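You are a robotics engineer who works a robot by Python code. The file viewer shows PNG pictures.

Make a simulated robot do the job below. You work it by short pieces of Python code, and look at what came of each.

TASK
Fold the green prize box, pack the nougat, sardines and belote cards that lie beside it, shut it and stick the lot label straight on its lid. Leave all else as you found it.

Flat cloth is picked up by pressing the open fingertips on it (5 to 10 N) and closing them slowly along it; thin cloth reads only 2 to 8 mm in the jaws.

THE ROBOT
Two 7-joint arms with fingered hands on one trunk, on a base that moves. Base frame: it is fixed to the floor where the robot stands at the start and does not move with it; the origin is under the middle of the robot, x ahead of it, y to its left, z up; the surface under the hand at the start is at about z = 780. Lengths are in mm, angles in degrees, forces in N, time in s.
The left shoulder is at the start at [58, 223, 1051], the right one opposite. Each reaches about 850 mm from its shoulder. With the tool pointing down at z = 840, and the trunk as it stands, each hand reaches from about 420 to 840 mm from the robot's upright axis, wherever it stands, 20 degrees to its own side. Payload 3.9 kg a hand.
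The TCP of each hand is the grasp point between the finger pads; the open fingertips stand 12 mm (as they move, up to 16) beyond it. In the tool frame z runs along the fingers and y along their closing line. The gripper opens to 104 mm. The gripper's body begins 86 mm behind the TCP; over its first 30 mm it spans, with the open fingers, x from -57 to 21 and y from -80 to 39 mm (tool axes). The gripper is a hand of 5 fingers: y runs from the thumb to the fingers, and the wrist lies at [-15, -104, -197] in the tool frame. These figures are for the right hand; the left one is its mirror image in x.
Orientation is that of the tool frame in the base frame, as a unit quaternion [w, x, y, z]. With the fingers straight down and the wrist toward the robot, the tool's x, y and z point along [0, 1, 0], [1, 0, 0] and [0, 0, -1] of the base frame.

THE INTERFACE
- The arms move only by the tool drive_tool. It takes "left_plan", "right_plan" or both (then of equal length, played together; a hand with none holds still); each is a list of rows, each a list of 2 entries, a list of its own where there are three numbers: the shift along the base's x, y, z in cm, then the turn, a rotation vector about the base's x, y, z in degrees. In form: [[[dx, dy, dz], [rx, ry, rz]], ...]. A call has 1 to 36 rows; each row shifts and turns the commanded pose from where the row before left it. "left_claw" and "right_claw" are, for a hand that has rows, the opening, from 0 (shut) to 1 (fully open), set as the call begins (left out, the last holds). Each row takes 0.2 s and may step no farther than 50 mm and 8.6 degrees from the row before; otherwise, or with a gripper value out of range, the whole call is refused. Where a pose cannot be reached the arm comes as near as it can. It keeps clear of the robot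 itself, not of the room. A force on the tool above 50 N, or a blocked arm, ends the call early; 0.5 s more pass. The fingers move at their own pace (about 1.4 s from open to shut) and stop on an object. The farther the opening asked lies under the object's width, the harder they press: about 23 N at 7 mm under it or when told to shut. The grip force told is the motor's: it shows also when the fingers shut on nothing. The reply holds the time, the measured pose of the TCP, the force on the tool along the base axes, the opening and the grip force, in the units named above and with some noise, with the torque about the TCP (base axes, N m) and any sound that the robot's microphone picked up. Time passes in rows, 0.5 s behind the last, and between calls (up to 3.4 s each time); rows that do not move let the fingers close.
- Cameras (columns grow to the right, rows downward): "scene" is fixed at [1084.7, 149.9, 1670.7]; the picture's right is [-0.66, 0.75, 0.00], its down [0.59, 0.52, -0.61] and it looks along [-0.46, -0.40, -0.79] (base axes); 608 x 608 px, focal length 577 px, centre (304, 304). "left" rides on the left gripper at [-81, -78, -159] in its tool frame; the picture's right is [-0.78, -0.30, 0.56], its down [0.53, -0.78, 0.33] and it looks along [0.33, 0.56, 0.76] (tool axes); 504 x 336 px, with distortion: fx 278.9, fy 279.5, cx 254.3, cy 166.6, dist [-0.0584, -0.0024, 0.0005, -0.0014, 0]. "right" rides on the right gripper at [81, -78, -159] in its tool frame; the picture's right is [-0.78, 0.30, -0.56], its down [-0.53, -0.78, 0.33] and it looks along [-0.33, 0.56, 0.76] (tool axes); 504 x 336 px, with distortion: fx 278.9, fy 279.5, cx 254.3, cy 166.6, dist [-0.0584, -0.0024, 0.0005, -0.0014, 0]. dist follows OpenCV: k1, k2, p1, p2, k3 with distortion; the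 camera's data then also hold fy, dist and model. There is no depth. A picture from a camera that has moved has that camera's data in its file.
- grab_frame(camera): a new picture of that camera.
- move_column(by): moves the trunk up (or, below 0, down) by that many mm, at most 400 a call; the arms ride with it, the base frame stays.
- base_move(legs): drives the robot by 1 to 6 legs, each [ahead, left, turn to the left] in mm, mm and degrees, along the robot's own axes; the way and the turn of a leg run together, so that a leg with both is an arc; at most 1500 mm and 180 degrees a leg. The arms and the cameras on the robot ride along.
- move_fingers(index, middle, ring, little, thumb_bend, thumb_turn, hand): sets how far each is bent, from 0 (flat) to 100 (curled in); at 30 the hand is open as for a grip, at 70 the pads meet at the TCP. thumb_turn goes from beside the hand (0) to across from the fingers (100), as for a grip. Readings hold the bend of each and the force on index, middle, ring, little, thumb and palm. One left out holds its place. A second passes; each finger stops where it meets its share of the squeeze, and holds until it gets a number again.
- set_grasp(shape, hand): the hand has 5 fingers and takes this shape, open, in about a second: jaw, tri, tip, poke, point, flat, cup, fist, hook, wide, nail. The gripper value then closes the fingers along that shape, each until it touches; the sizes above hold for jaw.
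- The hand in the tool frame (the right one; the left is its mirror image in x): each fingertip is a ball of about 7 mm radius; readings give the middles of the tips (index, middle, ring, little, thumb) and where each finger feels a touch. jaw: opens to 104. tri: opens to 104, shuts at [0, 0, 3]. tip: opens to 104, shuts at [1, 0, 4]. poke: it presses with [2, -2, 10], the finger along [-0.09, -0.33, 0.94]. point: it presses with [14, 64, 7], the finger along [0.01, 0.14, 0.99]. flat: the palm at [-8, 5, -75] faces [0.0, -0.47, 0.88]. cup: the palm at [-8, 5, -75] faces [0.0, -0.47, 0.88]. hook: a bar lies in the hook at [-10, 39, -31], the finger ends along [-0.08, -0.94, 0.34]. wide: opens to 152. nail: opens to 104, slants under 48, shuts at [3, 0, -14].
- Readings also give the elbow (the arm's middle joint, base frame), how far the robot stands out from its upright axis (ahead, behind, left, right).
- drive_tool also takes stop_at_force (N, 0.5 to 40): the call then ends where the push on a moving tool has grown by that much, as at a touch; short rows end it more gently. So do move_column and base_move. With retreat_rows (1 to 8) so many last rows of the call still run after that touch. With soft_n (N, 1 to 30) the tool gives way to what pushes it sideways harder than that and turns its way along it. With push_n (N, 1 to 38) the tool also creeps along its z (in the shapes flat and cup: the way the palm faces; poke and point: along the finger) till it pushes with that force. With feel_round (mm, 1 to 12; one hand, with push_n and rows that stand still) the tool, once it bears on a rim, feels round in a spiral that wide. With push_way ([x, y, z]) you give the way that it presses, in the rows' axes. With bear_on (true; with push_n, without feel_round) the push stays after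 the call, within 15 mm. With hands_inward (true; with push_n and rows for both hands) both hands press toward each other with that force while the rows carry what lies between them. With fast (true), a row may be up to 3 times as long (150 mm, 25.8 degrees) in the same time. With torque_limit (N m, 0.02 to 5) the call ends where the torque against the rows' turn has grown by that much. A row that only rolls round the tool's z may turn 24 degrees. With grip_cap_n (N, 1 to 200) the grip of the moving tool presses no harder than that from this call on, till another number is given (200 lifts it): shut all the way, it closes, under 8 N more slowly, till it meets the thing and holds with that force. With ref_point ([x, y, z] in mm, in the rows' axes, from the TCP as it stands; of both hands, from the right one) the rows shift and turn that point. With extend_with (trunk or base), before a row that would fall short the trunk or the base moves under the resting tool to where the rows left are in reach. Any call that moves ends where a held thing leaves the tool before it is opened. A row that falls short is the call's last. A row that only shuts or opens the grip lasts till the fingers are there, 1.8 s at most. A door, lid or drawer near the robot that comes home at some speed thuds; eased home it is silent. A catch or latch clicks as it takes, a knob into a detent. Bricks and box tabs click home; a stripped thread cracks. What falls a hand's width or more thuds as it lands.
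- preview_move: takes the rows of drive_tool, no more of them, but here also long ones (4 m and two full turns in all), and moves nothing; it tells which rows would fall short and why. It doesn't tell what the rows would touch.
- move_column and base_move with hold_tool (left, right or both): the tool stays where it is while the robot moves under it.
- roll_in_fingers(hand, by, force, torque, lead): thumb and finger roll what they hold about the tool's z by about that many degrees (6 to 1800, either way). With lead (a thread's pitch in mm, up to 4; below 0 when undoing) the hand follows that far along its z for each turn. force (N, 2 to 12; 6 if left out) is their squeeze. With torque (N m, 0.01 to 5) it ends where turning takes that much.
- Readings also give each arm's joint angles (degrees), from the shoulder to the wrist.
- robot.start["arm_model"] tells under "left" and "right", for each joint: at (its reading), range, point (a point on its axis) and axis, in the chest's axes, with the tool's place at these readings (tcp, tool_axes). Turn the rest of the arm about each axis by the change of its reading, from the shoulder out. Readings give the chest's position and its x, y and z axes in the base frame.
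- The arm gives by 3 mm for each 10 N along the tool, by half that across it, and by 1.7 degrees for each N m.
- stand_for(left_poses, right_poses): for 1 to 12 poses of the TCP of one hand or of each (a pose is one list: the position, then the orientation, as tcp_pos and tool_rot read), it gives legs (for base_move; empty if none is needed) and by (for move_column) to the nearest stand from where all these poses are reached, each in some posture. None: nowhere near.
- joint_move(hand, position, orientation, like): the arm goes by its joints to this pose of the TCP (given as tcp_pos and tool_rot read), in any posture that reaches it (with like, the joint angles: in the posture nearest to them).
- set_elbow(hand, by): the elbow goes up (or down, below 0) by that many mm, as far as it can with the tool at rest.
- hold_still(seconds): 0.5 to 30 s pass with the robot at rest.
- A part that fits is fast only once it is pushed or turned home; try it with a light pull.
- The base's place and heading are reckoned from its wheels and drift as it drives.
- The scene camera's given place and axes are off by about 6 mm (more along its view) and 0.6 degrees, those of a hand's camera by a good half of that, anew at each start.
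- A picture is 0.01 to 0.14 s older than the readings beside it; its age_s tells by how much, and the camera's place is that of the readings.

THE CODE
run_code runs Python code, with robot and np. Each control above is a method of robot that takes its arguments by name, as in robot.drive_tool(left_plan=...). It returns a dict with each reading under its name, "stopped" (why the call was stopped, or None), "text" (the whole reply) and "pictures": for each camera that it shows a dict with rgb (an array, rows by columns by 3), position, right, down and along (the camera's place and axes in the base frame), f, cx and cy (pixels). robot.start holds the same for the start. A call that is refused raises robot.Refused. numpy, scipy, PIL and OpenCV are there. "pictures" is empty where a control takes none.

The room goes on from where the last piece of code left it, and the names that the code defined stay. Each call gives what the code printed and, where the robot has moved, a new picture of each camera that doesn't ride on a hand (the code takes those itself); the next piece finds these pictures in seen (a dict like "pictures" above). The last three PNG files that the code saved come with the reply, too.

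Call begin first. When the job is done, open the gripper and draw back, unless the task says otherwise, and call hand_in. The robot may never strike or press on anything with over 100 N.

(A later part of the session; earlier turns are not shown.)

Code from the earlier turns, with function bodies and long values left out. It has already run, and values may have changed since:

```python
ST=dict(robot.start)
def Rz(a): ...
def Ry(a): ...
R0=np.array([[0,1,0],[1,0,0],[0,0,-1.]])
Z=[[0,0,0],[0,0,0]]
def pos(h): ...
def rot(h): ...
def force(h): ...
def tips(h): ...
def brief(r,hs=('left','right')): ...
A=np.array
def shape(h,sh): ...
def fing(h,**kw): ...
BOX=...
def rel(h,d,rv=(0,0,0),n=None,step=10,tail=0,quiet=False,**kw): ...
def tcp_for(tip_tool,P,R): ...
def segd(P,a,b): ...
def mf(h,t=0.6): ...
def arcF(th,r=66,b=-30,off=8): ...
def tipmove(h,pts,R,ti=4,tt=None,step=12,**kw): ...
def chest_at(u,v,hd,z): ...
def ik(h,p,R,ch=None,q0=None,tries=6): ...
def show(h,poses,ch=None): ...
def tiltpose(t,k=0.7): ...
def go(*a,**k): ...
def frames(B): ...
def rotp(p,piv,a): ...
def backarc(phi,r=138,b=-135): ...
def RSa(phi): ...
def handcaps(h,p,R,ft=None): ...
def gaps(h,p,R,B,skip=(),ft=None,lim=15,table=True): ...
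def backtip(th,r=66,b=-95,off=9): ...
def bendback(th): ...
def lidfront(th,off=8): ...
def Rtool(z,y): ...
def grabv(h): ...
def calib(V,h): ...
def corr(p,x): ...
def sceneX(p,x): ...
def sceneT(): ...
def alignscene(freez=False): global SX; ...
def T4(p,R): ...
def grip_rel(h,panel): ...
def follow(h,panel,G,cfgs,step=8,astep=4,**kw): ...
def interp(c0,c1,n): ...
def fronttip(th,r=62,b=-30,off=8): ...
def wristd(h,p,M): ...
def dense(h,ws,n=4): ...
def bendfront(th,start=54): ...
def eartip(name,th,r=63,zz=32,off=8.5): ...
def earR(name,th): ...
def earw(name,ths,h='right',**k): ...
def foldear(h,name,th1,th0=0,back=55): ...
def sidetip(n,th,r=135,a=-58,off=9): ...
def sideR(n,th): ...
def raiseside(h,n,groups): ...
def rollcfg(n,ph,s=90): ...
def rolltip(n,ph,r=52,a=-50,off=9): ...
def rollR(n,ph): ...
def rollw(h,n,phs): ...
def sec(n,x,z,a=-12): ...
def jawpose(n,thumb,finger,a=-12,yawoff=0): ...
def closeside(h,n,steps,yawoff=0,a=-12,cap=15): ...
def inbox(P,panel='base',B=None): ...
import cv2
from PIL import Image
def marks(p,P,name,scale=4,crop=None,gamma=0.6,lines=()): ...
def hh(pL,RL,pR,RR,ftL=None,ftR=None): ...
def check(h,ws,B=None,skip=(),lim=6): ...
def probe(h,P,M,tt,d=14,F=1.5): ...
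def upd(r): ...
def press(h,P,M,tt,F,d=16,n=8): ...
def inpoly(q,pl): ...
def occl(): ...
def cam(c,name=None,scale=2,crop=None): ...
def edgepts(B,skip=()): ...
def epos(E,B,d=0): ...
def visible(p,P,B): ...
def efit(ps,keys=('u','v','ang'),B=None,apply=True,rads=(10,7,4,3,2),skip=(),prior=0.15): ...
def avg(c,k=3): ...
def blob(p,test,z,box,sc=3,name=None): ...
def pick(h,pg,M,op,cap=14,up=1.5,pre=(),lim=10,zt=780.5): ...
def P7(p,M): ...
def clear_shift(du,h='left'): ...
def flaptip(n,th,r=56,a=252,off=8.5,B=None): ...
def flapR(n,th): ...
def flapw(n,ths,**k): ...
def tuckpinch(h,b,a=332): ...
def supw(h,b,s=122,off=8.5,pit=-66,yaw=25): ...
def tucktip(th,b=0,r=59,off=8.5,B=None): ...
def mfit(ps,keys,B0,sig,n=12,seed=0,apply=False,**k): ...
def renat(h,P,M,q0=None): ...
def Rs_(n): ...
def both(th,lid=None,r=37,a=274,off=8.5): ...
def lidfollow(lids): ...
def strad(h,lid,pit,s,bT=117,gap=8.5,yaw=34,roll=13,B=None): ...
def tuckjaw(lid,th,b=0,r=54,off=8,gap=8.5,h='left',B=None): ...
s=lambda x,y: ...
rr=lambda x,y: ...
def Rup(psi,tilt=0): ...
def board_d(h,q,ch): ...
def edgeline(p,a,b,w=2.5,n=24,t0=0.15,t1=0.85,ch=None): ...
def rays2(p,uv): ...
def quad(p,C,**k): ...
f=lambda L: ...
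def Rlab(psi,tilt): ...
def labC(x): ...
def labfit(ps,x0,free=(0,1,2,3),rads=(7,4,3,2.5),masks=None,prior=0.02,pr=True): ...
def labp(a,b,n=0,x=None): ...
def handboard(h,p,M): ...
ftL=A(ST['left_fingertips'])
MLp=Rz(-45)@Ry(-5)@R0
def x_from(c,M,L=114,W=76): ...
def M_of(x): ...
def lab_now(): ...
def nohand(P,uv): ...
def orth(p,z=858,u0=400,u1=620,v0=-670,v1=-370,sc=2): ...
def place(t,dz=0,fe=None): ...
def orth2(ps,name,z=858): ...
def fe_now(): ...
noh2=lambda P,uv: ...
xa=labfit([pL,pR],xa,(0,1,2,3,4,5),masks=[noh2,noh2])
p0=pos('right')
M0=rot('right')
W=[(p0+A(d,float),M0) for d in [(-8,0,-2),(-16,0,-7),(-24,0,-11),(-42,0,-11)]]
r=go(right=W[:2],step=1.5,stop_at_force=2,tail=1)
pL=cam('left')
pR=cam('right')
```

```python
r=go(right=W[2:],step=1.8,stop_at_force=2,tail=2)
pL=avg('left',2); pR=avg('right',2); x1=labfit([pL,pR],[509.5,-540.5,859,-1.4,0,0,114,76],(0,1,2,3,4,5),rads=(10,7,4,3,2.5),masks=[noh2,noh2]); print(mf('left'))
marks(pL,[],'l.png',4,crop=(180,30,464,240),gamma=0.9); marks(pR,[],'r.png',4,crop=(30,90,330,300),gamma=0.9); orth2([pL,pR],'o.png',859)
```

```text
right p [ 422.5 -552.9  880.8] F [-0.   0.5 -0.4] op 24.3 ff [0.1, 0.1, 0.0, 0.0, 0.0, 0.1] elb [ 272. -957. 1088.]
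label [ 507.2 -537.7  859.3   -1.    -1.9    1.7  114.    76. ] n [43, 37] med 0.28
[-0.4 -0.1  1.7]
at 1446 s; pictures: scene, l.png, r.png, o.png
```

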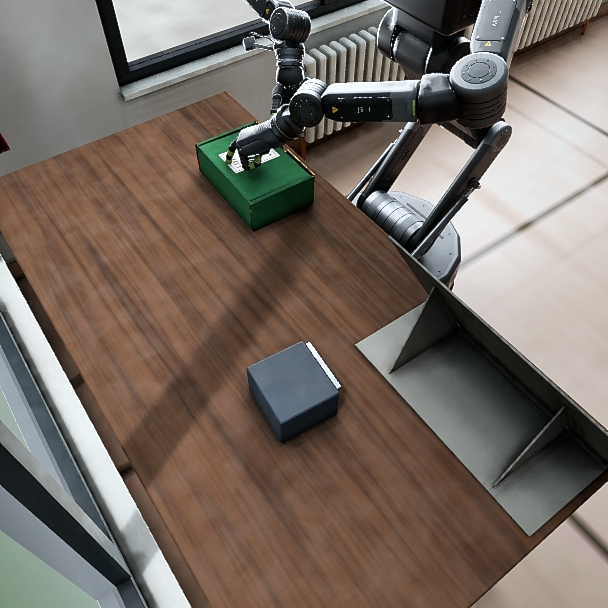

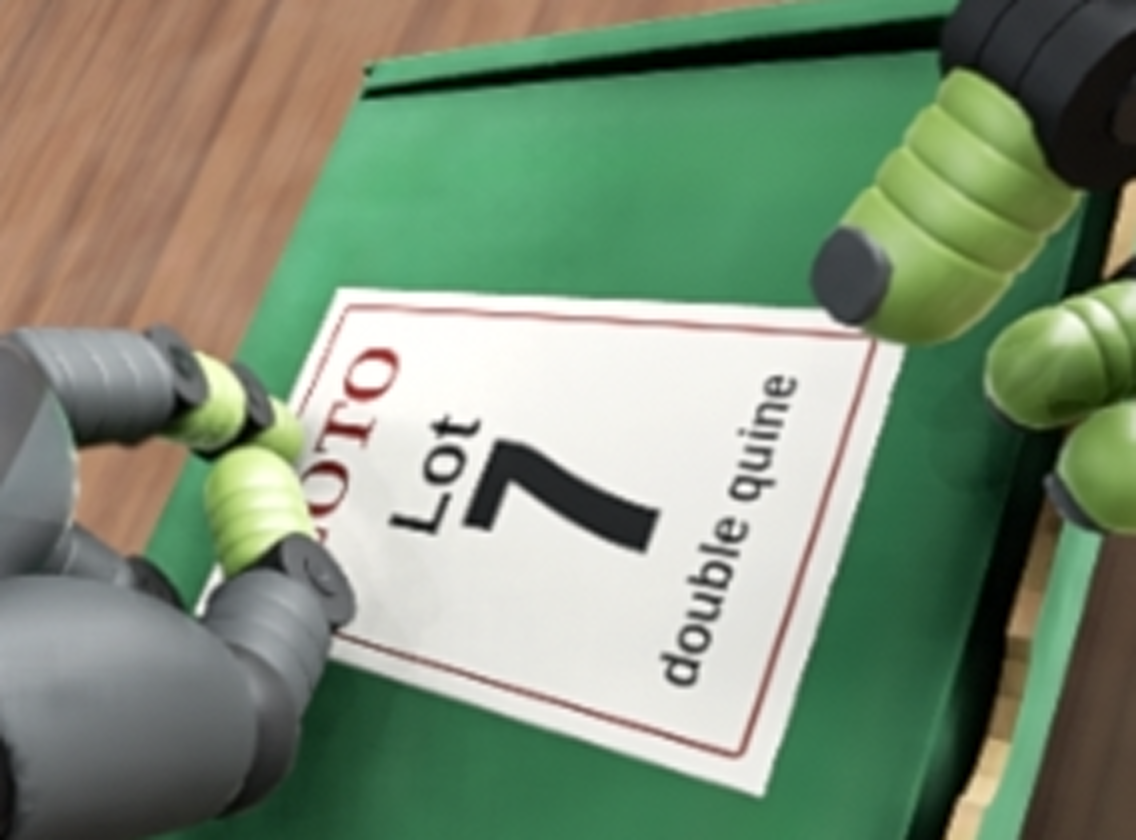

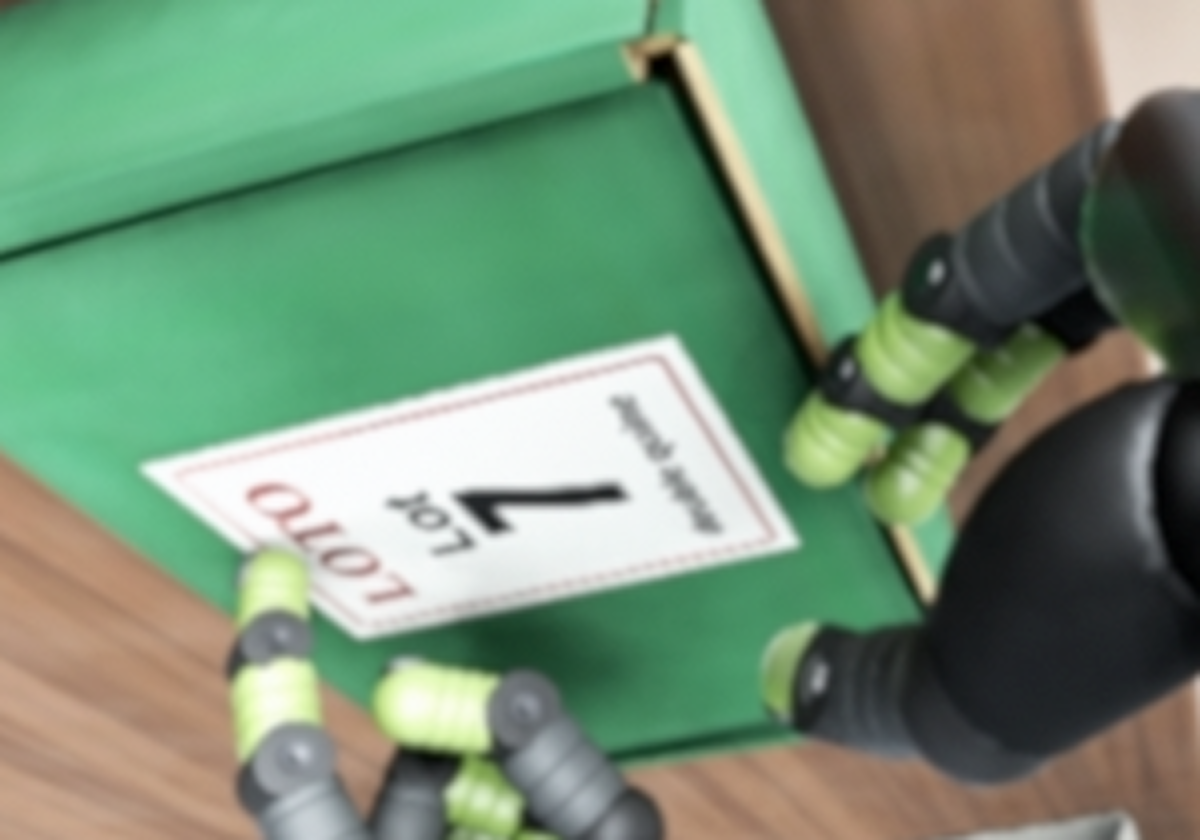

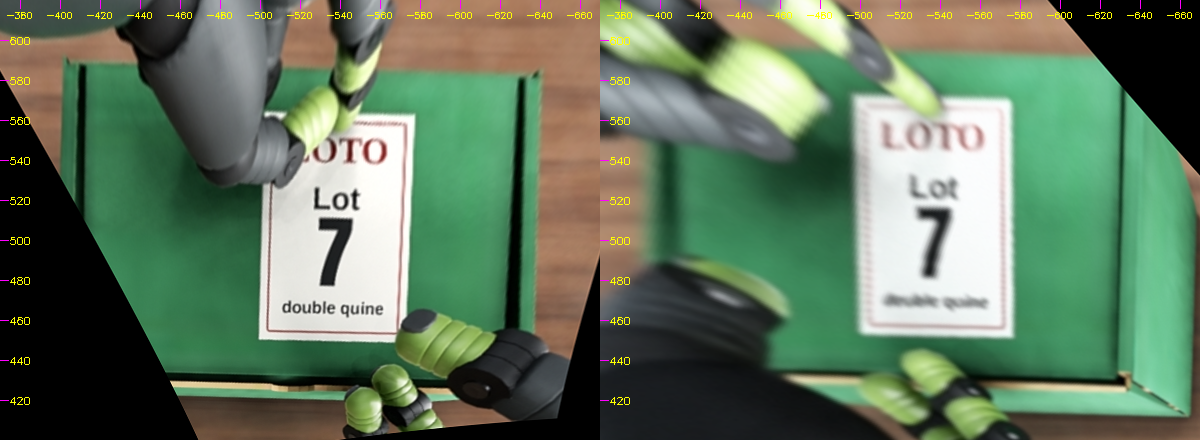

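```python
w=[(pos('right')+A([-12,-10,15]),M0),(A([440,-640,960.]),M0)]
if check('right',w): go(right=w,step=15,tail=1,quiet=True)
r=rel('left',[0,0,0],n=8,push_n=6,push_way=[0,0,-1]); print(tips('left')[0])
XF=A([509.3,-539.8,858.7,-1.2,-1,0,114,76])
def dab(a,b,F=6,n=7):
    P=labp(a,b,7,XF)
    go(left=[(pos('left')+A([0,0,10]),MLp),(tcp_for(ftL[0],P+A([0,0,8]),MLp),MLp)],step=12,quiet=True,tail=1)
    r=upd(robot.drive_tool(left_plan=[[[0,0,-0.15],[0,0,0]]]*10,stop_at_force=1.5))
    r=upd(robot.drive_tool(left_plan=[Z]*n,push_n=F,push_way=[0,0,-1]))
    print((a,b),'tip',(M_of(XF).T@(tips('left')[0]-XF[:3])).round(1),'F',force('left').round(1),r['stopped'])
for a,b in [(25,0),(0,0)]: dab(a,b)
rel('left',[0,0,25],n=3,quiet=True,tail=1)
pL=avg('left',2); pR=avg('right',2); marks(pL,[],'l.png',2,gamma=0.9); marks(pR,[],'r.png',2,gamma=0.9); orth2([pL,pR],'o.png',859)
```

```text
right every row is in reach
left p [ 526.8 -486.2  858.8] F [-1.1  0.3  6.3] op 0.1 ff [6.1, 0.0, 0.0, 0.0, 0.1, 0.0] elb [ 252. -170. 1112.]
[ 561.1 -540.4  865.6]
  off target left [ 0.9 -0.8 -4.6] 0.8
(25, 0) tip [26.3  0.7  5.6] F [-0.1  1.8  6.3] None
  off target left [-1.8  1.  -5. ] 1.3
(0, 0) tip [-3.1 -0.1  5.5] F [-1.6 -0.2  5.6] None
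at 1463 s; pictures: scene, l.png, r.png, o.png
```

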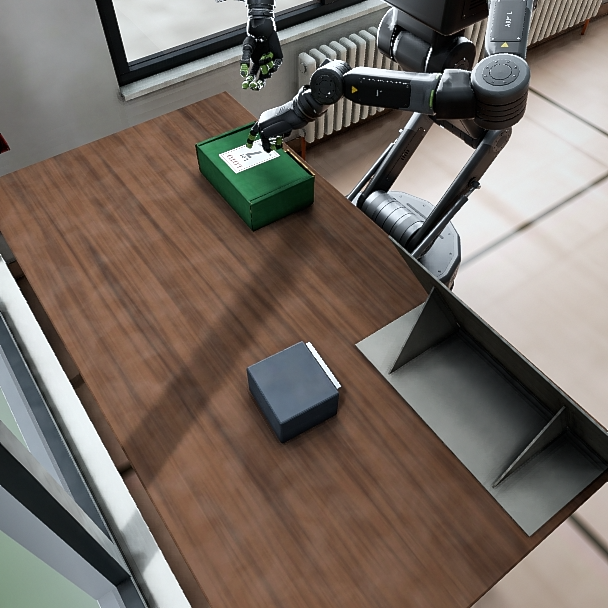

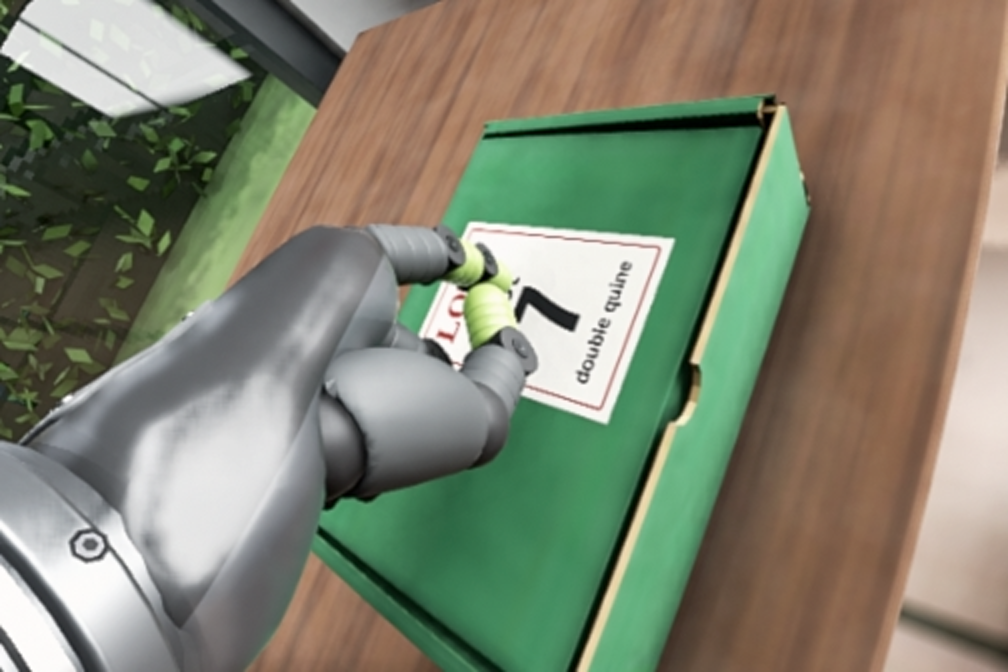

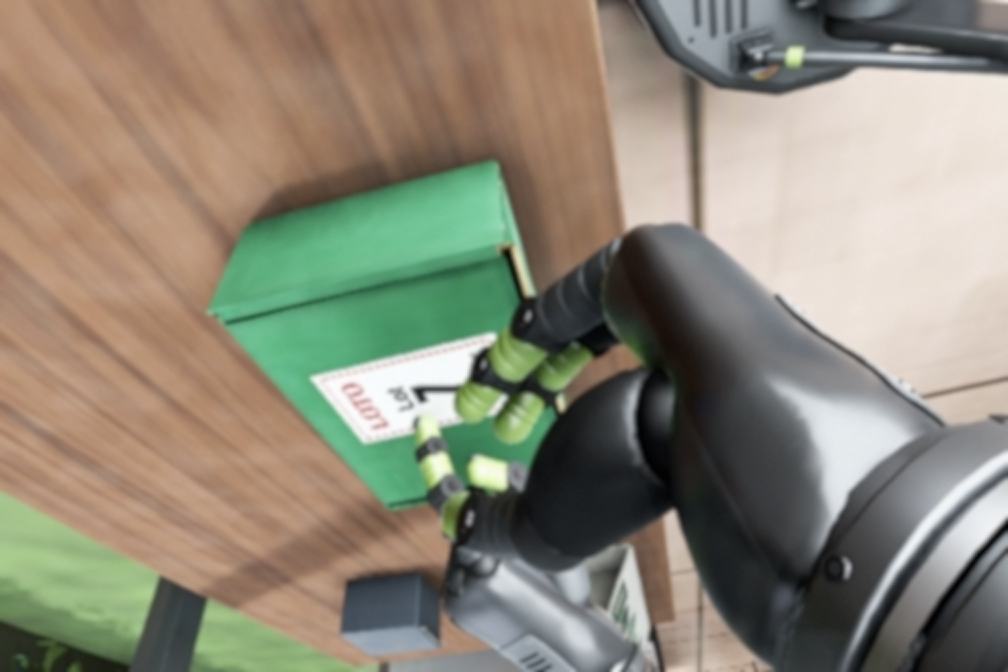

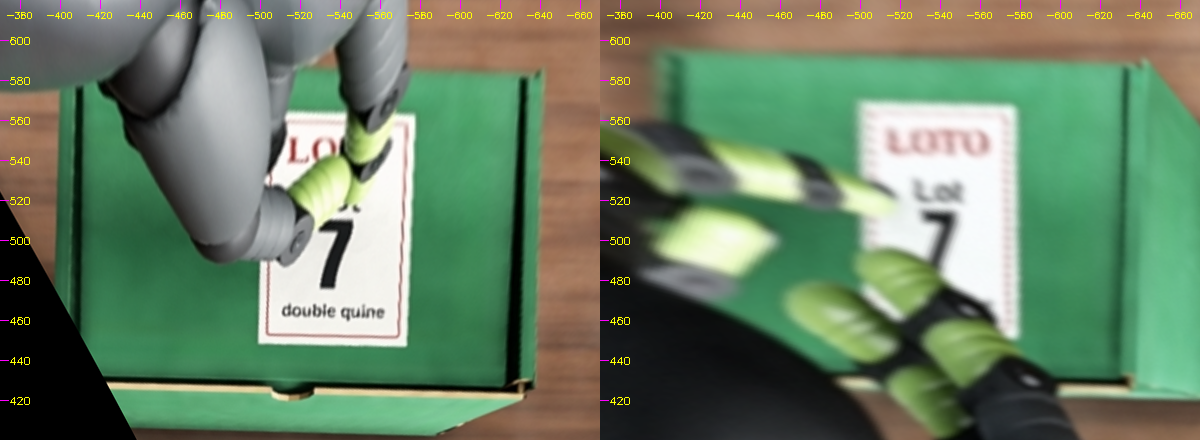

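```python
def dab(a,b,F=7,n=7):
    P=labp(a,b,7,XF)
    go(left=[(np.r_[pos('left')[:2],876.],MLp),(tcp_for(ftL[0],P+A([0,0,13]),MLp),MLp)],step=12,quiet=True,tail=1)
    r=upd(robot.drive_tool(left_plan=[[[0,0,-0.15],[0,0,0]]]*14,stop_at_force=1.5))
    r=upd(robot.drive_tool(left_plan=[Z]*n,push_n=F,push_way=[0,0,-1]))
    print((a,b),'tip',(M_of(XF).T@(tips('left')[0]-XF[:3])).round(1),'F',force('left').round(1),r['stopped'])
print(hh(tcp_for(ftL[0],labp(-47,-28,7,XF),MLp),MLp,pos('right'),rot('right')))
for a,b in [(-24,0),(-47,0),(-47,28),(-47,-28),(0,-28),(47,-28),(47,28),(0,28)]: dab(a,b)
rel('left',[0,0,25],n=3,quiet=True,tail=1)
pL=avg('left',2); marks(pL,[],'l.png',2,gamma=0.9)
```

```text
(80, 'f0a', 'f1b')
(-24, 0) tip [-23.1  -0.4   2.1] F [-1.9  1.5  6.9] None
  off target left [ 0.2  0.3 -3.1] 0.8
(-47, 0) tip [-48.6   0.8   2.7] F [-0.6  0.9  7. ] None
(-47, 28) tip [-47.8  28.8   2.3] F [-0.2  0.8  7.3] None
  off target left [-0.  -0.5 -4.9] 0.8
(-47, -28) tip [-49.1 -27.3   3. ] F [-1.2  1.4  6.5] None
  off target left [-1.5  2.1 -3.5] 1.0
(0, -28) tip [ -1.  -26.4   4.5] F [-0.3  0.3  5.3] None
  off target left [-1.5  0.5 -3.3] 0.9
(47, -28) tip [ 46.9 -29.4   5.3] F [-0.9  0.4  6.2] None
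  off target left [ 0.   2.6 -1.7] 1.0
(47, 28) tip [46.7 29.5  4.6] F [-0.5  2.7  6.4] None
  off target left [-1.2 -0.1 -5. ] 1.0
(0, 28) tip [-1.4 27.8  4.7] F [-0.6  0.7  6.2] None
at 1509 s; pictures: scene, l.png
```

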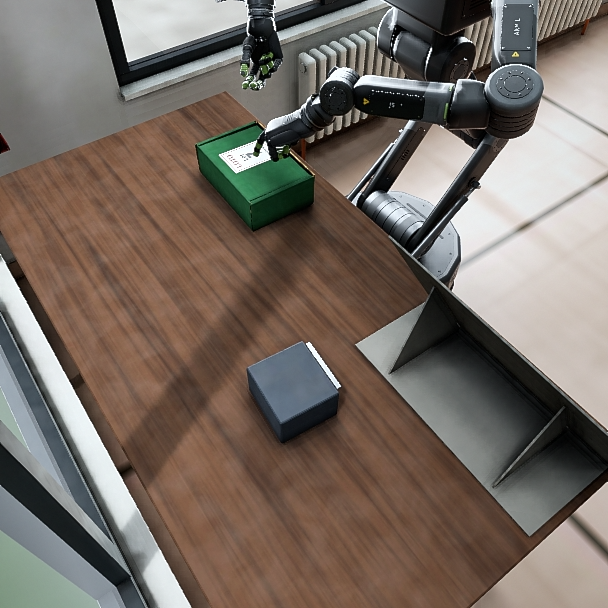

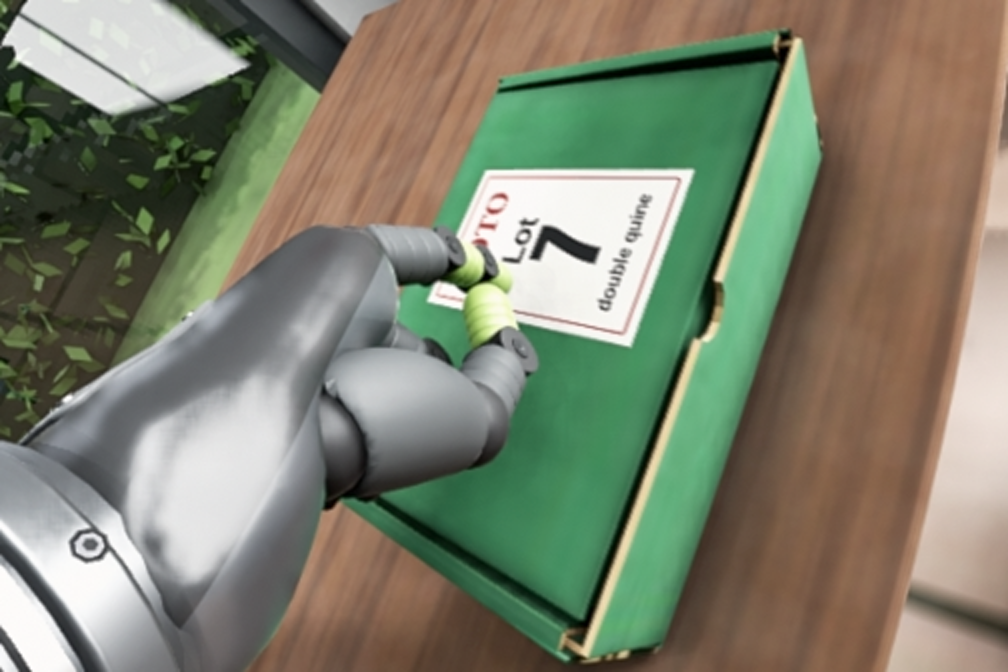

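```python
w=[(A([455,-680,930.]),Ry(20)@Rup(45))]
if check('right',w): go(right=w,step=15,astep=3,tail=2,quiet=True)
P=labp(-44,4,7,XF)
go(left=(tcp_for(ftL[0],P+A([0,0,13]),MLp),MLp),step=12,quiet=True,tail=1)
upd(robot.drive_tool(left_plan=[[[0,0,-0.15],[0,0,0]]]*14,stop_at_force=1.5))
upd(robot.drive_tool(left_plan=[Z]*5,push_n=3,push_way=[0,0,-1]))
q0=avg('right',3); s0=cam('scene'); t0=tips('left')[0]
for i in range(2):
    r=rel('left',[0,-4,0],n=5,push_n=3,push_way=[0,0,-1],quiet=True); print(tips('left')[0]-t0,force('left'))
q1=avg('right',3); s1=cam('scene')
a_=cv2.resize(q0['rgb'],None,fx=2,fy=2); b_=cv2.resize(q1['rgb'],None,fx=2,fy=2)
Image.fromarray(b_).save('r.png'); Image.fromarray(np.clip(128+2*(b_.astype(int)-a_),0,255).astype(np.uint8)).save('d.png')
```

```text
right every row is in reach
  off target right [ 0.3 -3.3 -1.1] 0.3
[-0.4 -1.3 -0.5] [0.2 3.1 2.9]
[-0.5 -7.6 -0. ] [0.2 1.7 3.3]
at 1521 s; pictures: scene, r.png, d.png
```

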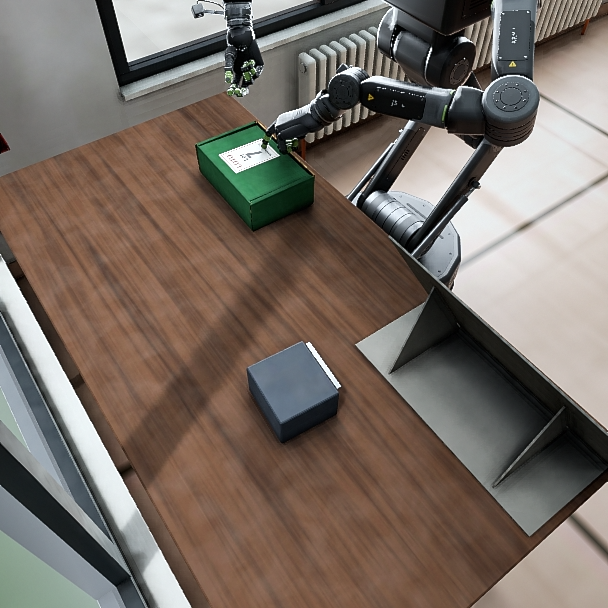

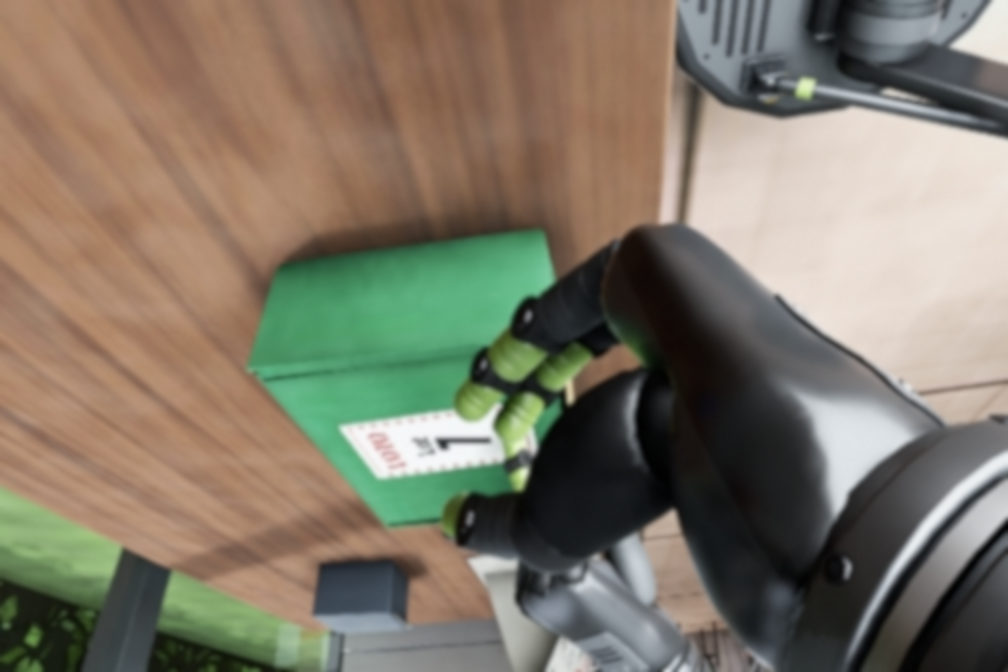

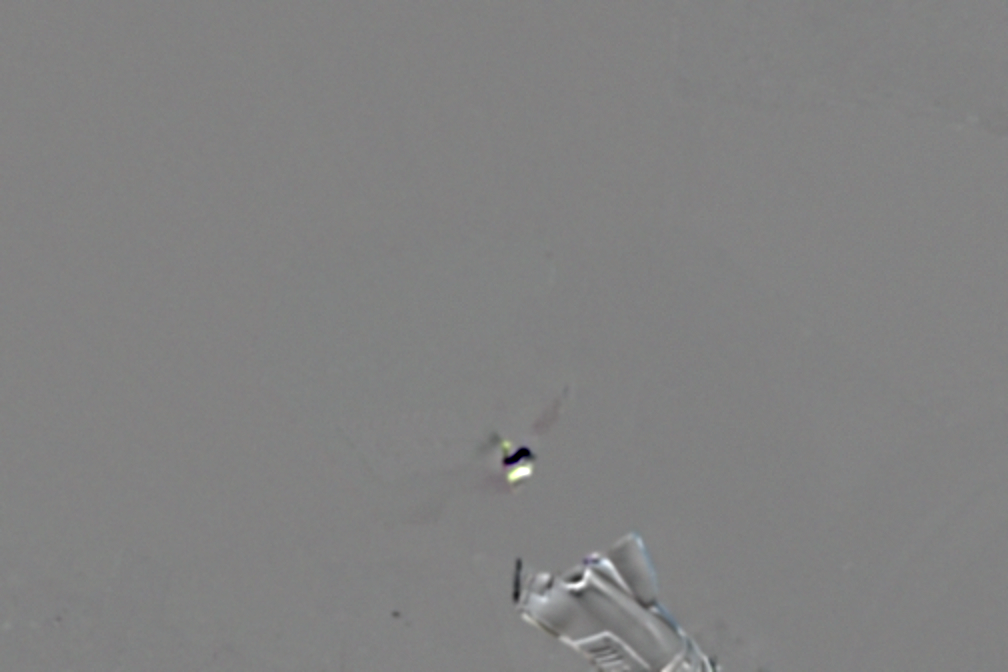

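```python
def stroke(a0,a1,b,F=3.5):
    P=labp(a0,b,7,XF)
    go(left=[(np.r_[pos('left')[:2],876.],MLp),(tcp_for(ftL[0],P+A([0,0,13]),MLp),MLp)],step=12,quiet=True,tail=1)
    upd(robot.drive_tool(left_plan=[[[0,0,-0.15],[0,0,0]]]*14,stop_at_force=1.5))
    upd(robot.drive_tool(left_plan=[Z]*4,push_n=F,push_way=[0,0,-1]))
    r=rel('left',labp(a1,b,0,XF)-labp(a0,b,0,XF),n=28,push_n=F,push_way=[0,0,-1],quiet=True)
    print(b,'end',(M_of(XF).T@(tips('left')[0]-XF[:3])).round(1),'F',force('left').round(1),r['stopped'])
def diff(q0,q1,name):
    a_=cv2.resize(q0['rgb'],None,fx=2,fy=2); b_=cv2.resize(q1['rgb'],None,fx=2,fy=2)
    Image.fromarray(np.clip(128+2*(b_.astype(int)-a_),0,255).astype(np.uint8)).save(name)
stroke(-48,48,-9); q2=cam('right','r.png'); diff(q1,q2,'d.png')
```

```text
-9 end [ 47.8 -10.2   4.9] F [-1.9  0.1  4.8] None
at 1532 s; pictures: scene, r.png, d.png
```

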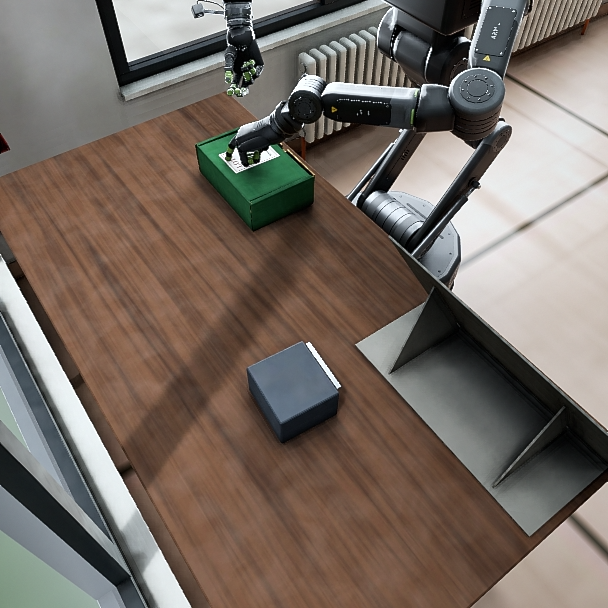

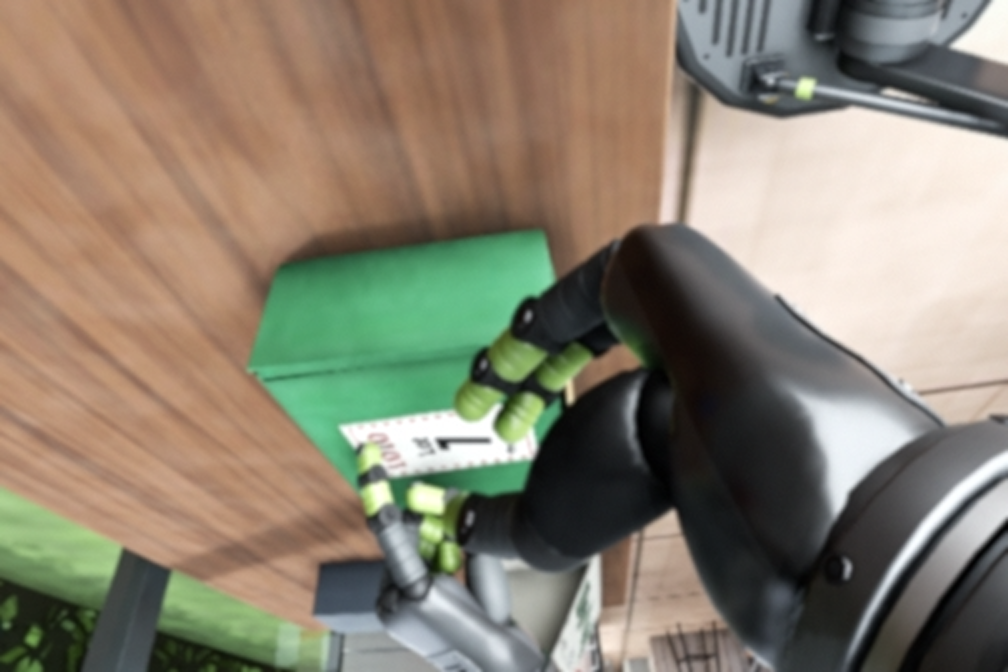

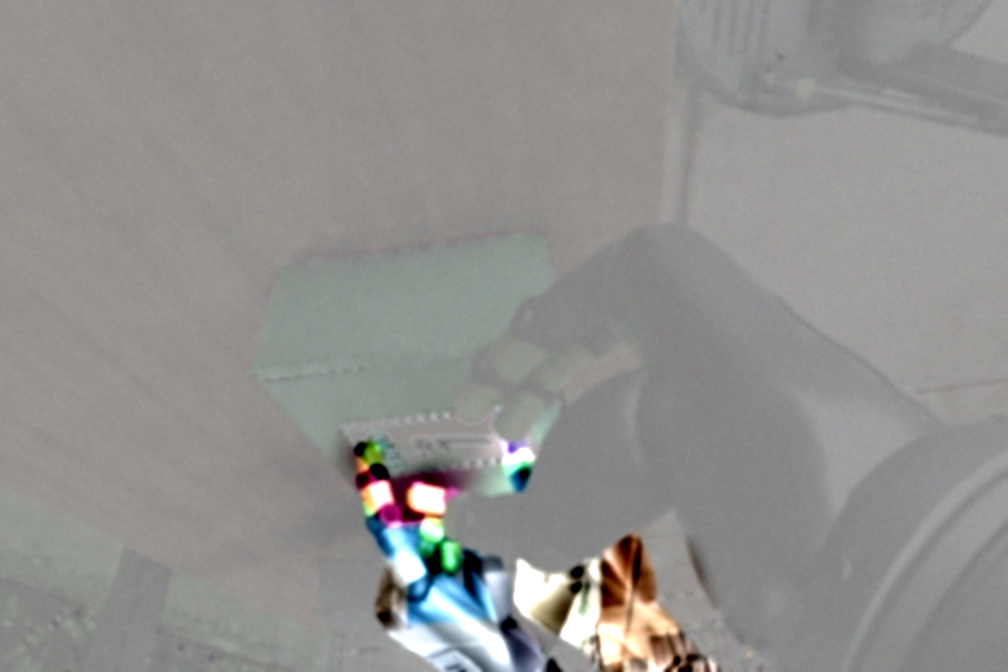

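```python
for b in (9,28,-28): stroke(-48,48,b)
dab(0,0,F=10,n=10)
go(left=(np.r_[pos('left')[:2],890.],MLp),step=8,quiet=True)
PLh=tcp_for(ftL[0],A([560,-520,965.]),MLp)
go(left=(PLh,MLp),step=15,tail=3)
pL=avg('left',5); q3=avg('right',2); diff(q1,q3,'d.png'); marks(pL,[],'l.png',2,gamma=0.9); orth2([pL,q3],'o.png',858)
```

```text
9 end [46.4  9.6  4.6] F [-1.2  1.2  2.3] None
28 end [48.9 26.3  4.2] F [-1.5  0.3  2.4] None
-28 end [ 48.3 -28.2   5.5] F [-0.9 -0.3  2.2] None
(0, 0) tip [-1.   2.6  2.9] F [-0.8  1.9  9.4] None
  off target left [ 0.1 -0.2 -4.5] 1.4
left p [ 523.3 -464.5  958. ] F [ 0.6 -0.6 -0.3] op 96.0 ff [0.0, 0.0, 0.1, 0.0, 0.0, 0.0] elb [ 241. -152. 1114.]
at 1583 s; pictures: scene, d.png, l.png, o.png
```

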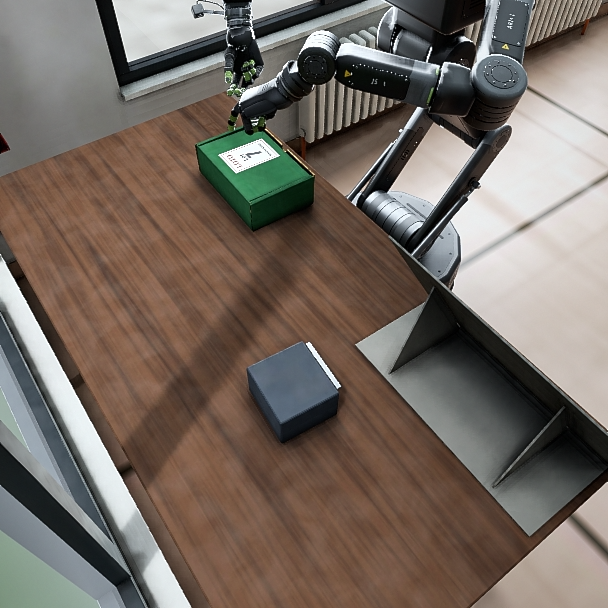

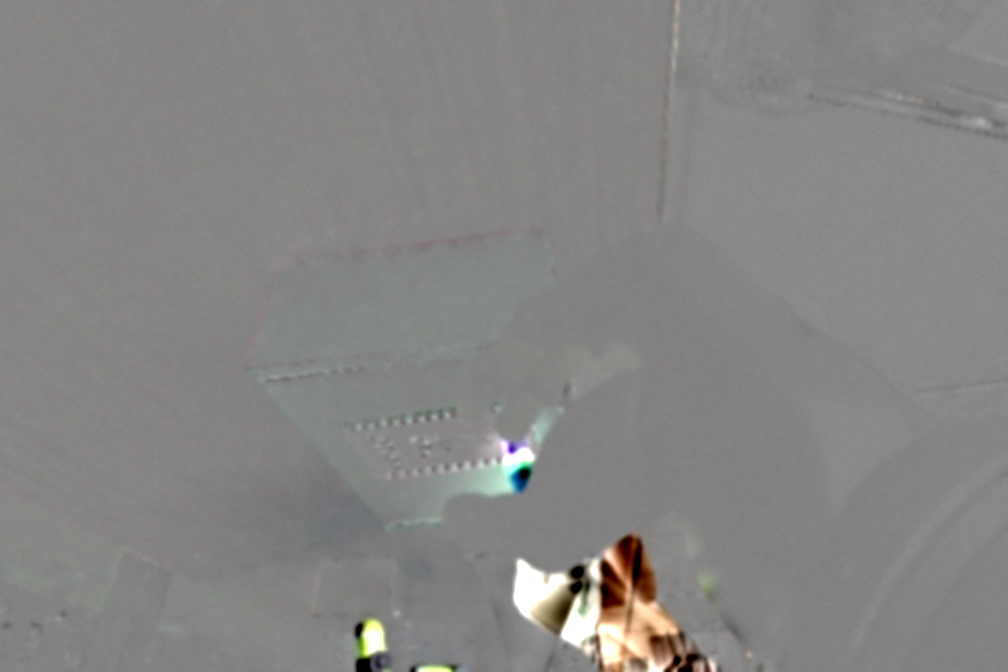

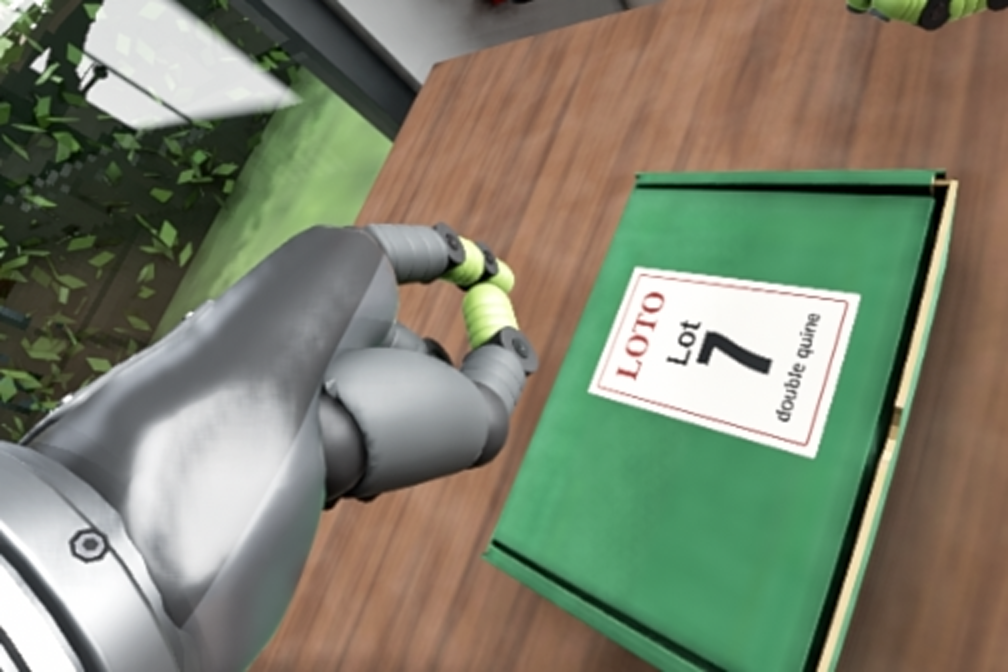

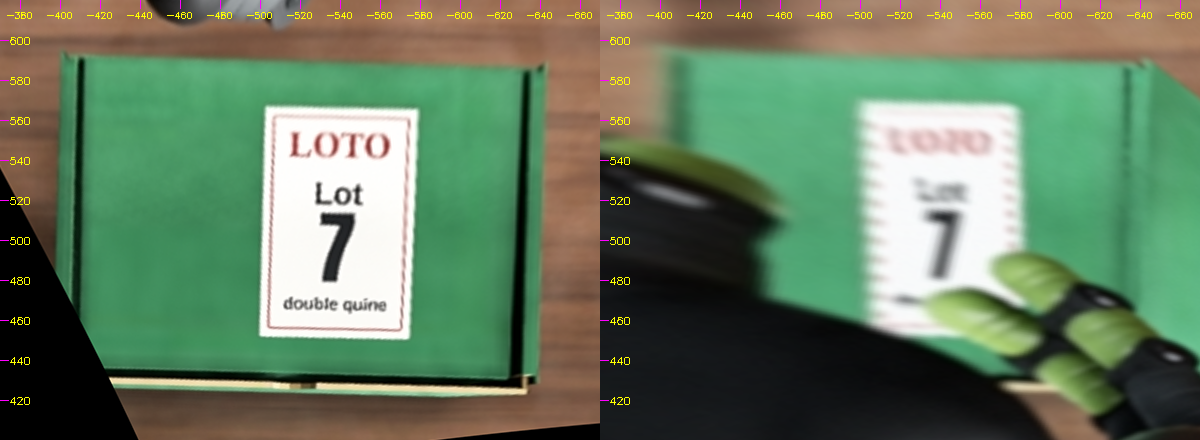

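```python
wl=[(A([470,-340,985.]),Rz(-25)@Ry(-15)@R0),(A([370,-220,950.]),Rz(5)@Ry(-20)@R0)]
if check('left',wl): go(left=wl,step=30,tail=1)
wr=[(A([470,-720,1010.]),Ry(20)@Rup(40)),(A([470,-760,1040.]),Ry(15)@Rup(30))]
if check('right',wr): go(right=wr,step=25,tail=1)
shape('left','jaw'); shape('right','jaw')
r=upd(robot.drive_tool(left_plan=[Z]*5,right_plan=[Z]*5,left_claw=1,right_claw=1,grip_cap_n=200)); brief(r)
sA=avg('scene',3); rA=avg('right',3)
upd(robot.hold_still(seconds=30))
sB=avg('scene',3); rB=avg('right',3)
cr=lambda p:cv2.resize(p['rgb'][105:245,180:330],None,fx=4,fy=4,interpolation=cv2.INTER_CUBIC)
Image.fromarray(np.hstack([cr(sB),np.clip(128+3*(cr(sB).astype(int)-cr(sA)),0,255).astype(np.uint8)])).save('s.png')
s0=robot.start['pictures']['scene']['rgb']
Image.fromarray(np.hstack([s0,np.clip(128+1.5*(sB['rgb'].astype(int)-s0),0,255).astype(np.uint8)])).save('d.png')
marks(rB,[],'r.png',2,gamma=0.9)
```

```text
left every row is in reach
left p [ 373.3 -219.7  949.2] F [ 0.8  0.6 -0.4] op 96.0 ff [0.1, 0.0, 0.0, 0.0, 0.1, 0.0] elb [  -1.  -23. 1199.]
  off target left [ 3.3  0.3 -0.8] 0.4
right every row is in reach
right p [ 471.  -759.9 1040.3] F [ 1.   0.7 -0.1] op 24.3 ff [0.0, 0.1, 0.0, 0.1, 0.0, 0.1] elb [  143. -1091.  1190.]
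left p [ 373.  -219.9  949.2] F [ 0.3  0.3 -0.8] op 99.1 ff [0.0, 0.1, 0.0, 0.1, 0.0, 0.0] elb [  -1.  -23. 1199.]
right p [ 470.8 -759.7 1039.9] F [ 0.6 -0.6  0.6] op 94.7 ff [0.0, 0.0, 0.0, 0.1, 0.0, 0.0] elb [  143. -1091.  1190.]
at 1628 s; pictures: scene, s.png, d.png, r.png
```

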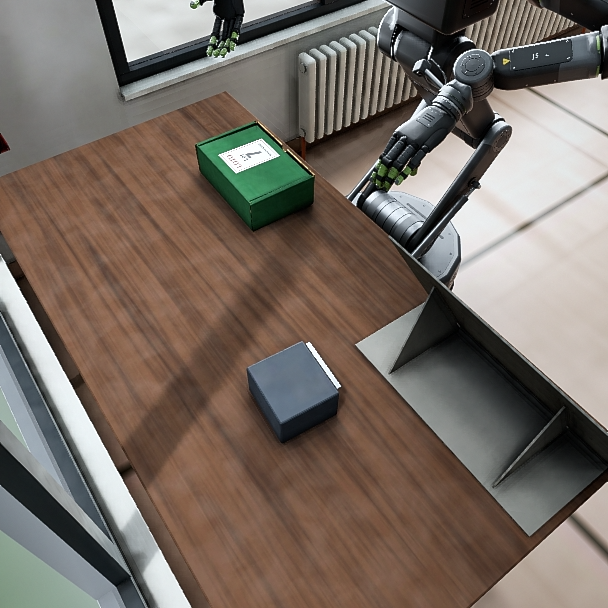

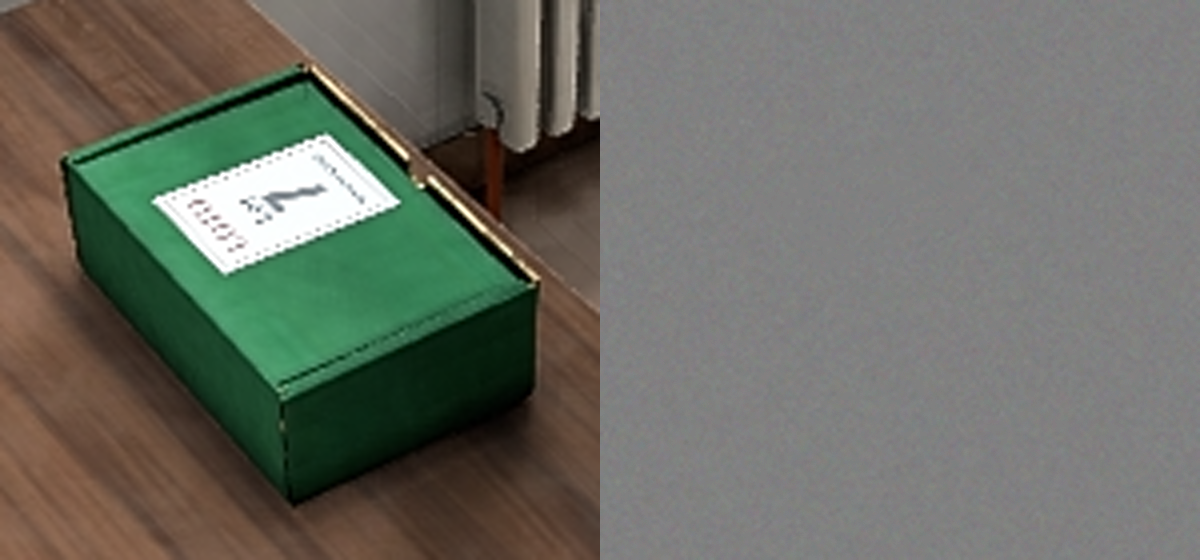

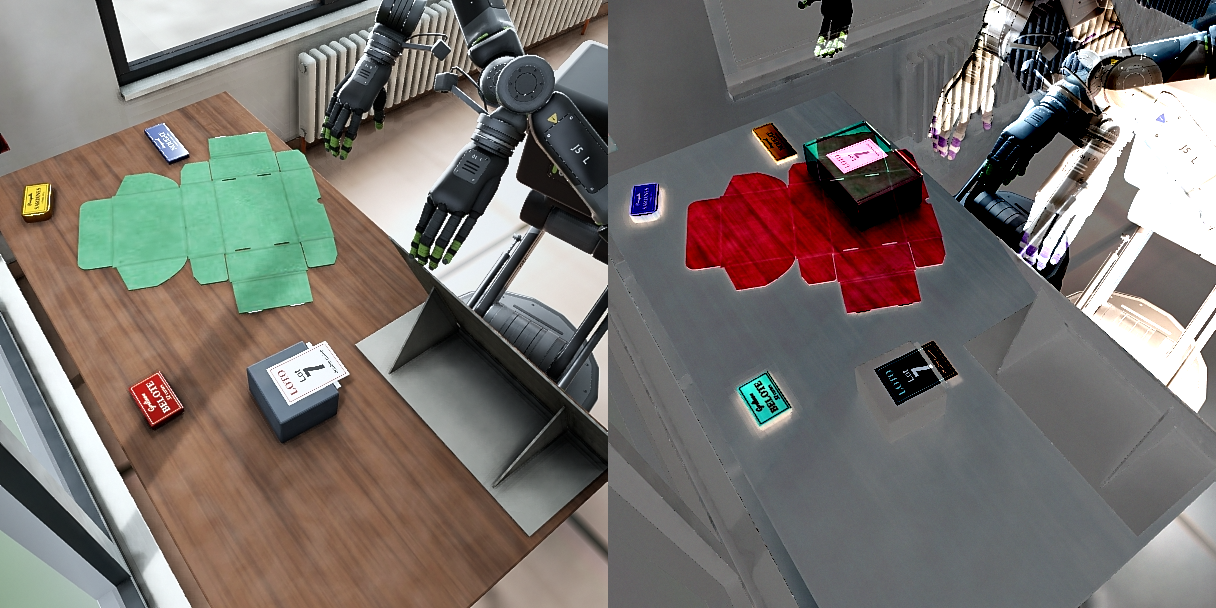

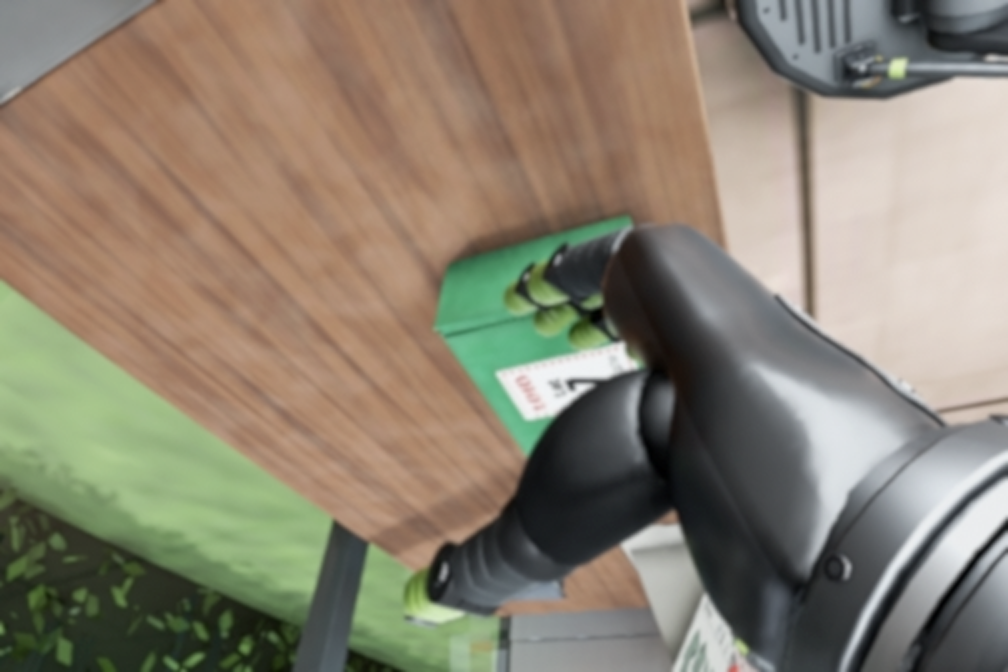

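Request:
hand_in()

```text
Handed in.
```

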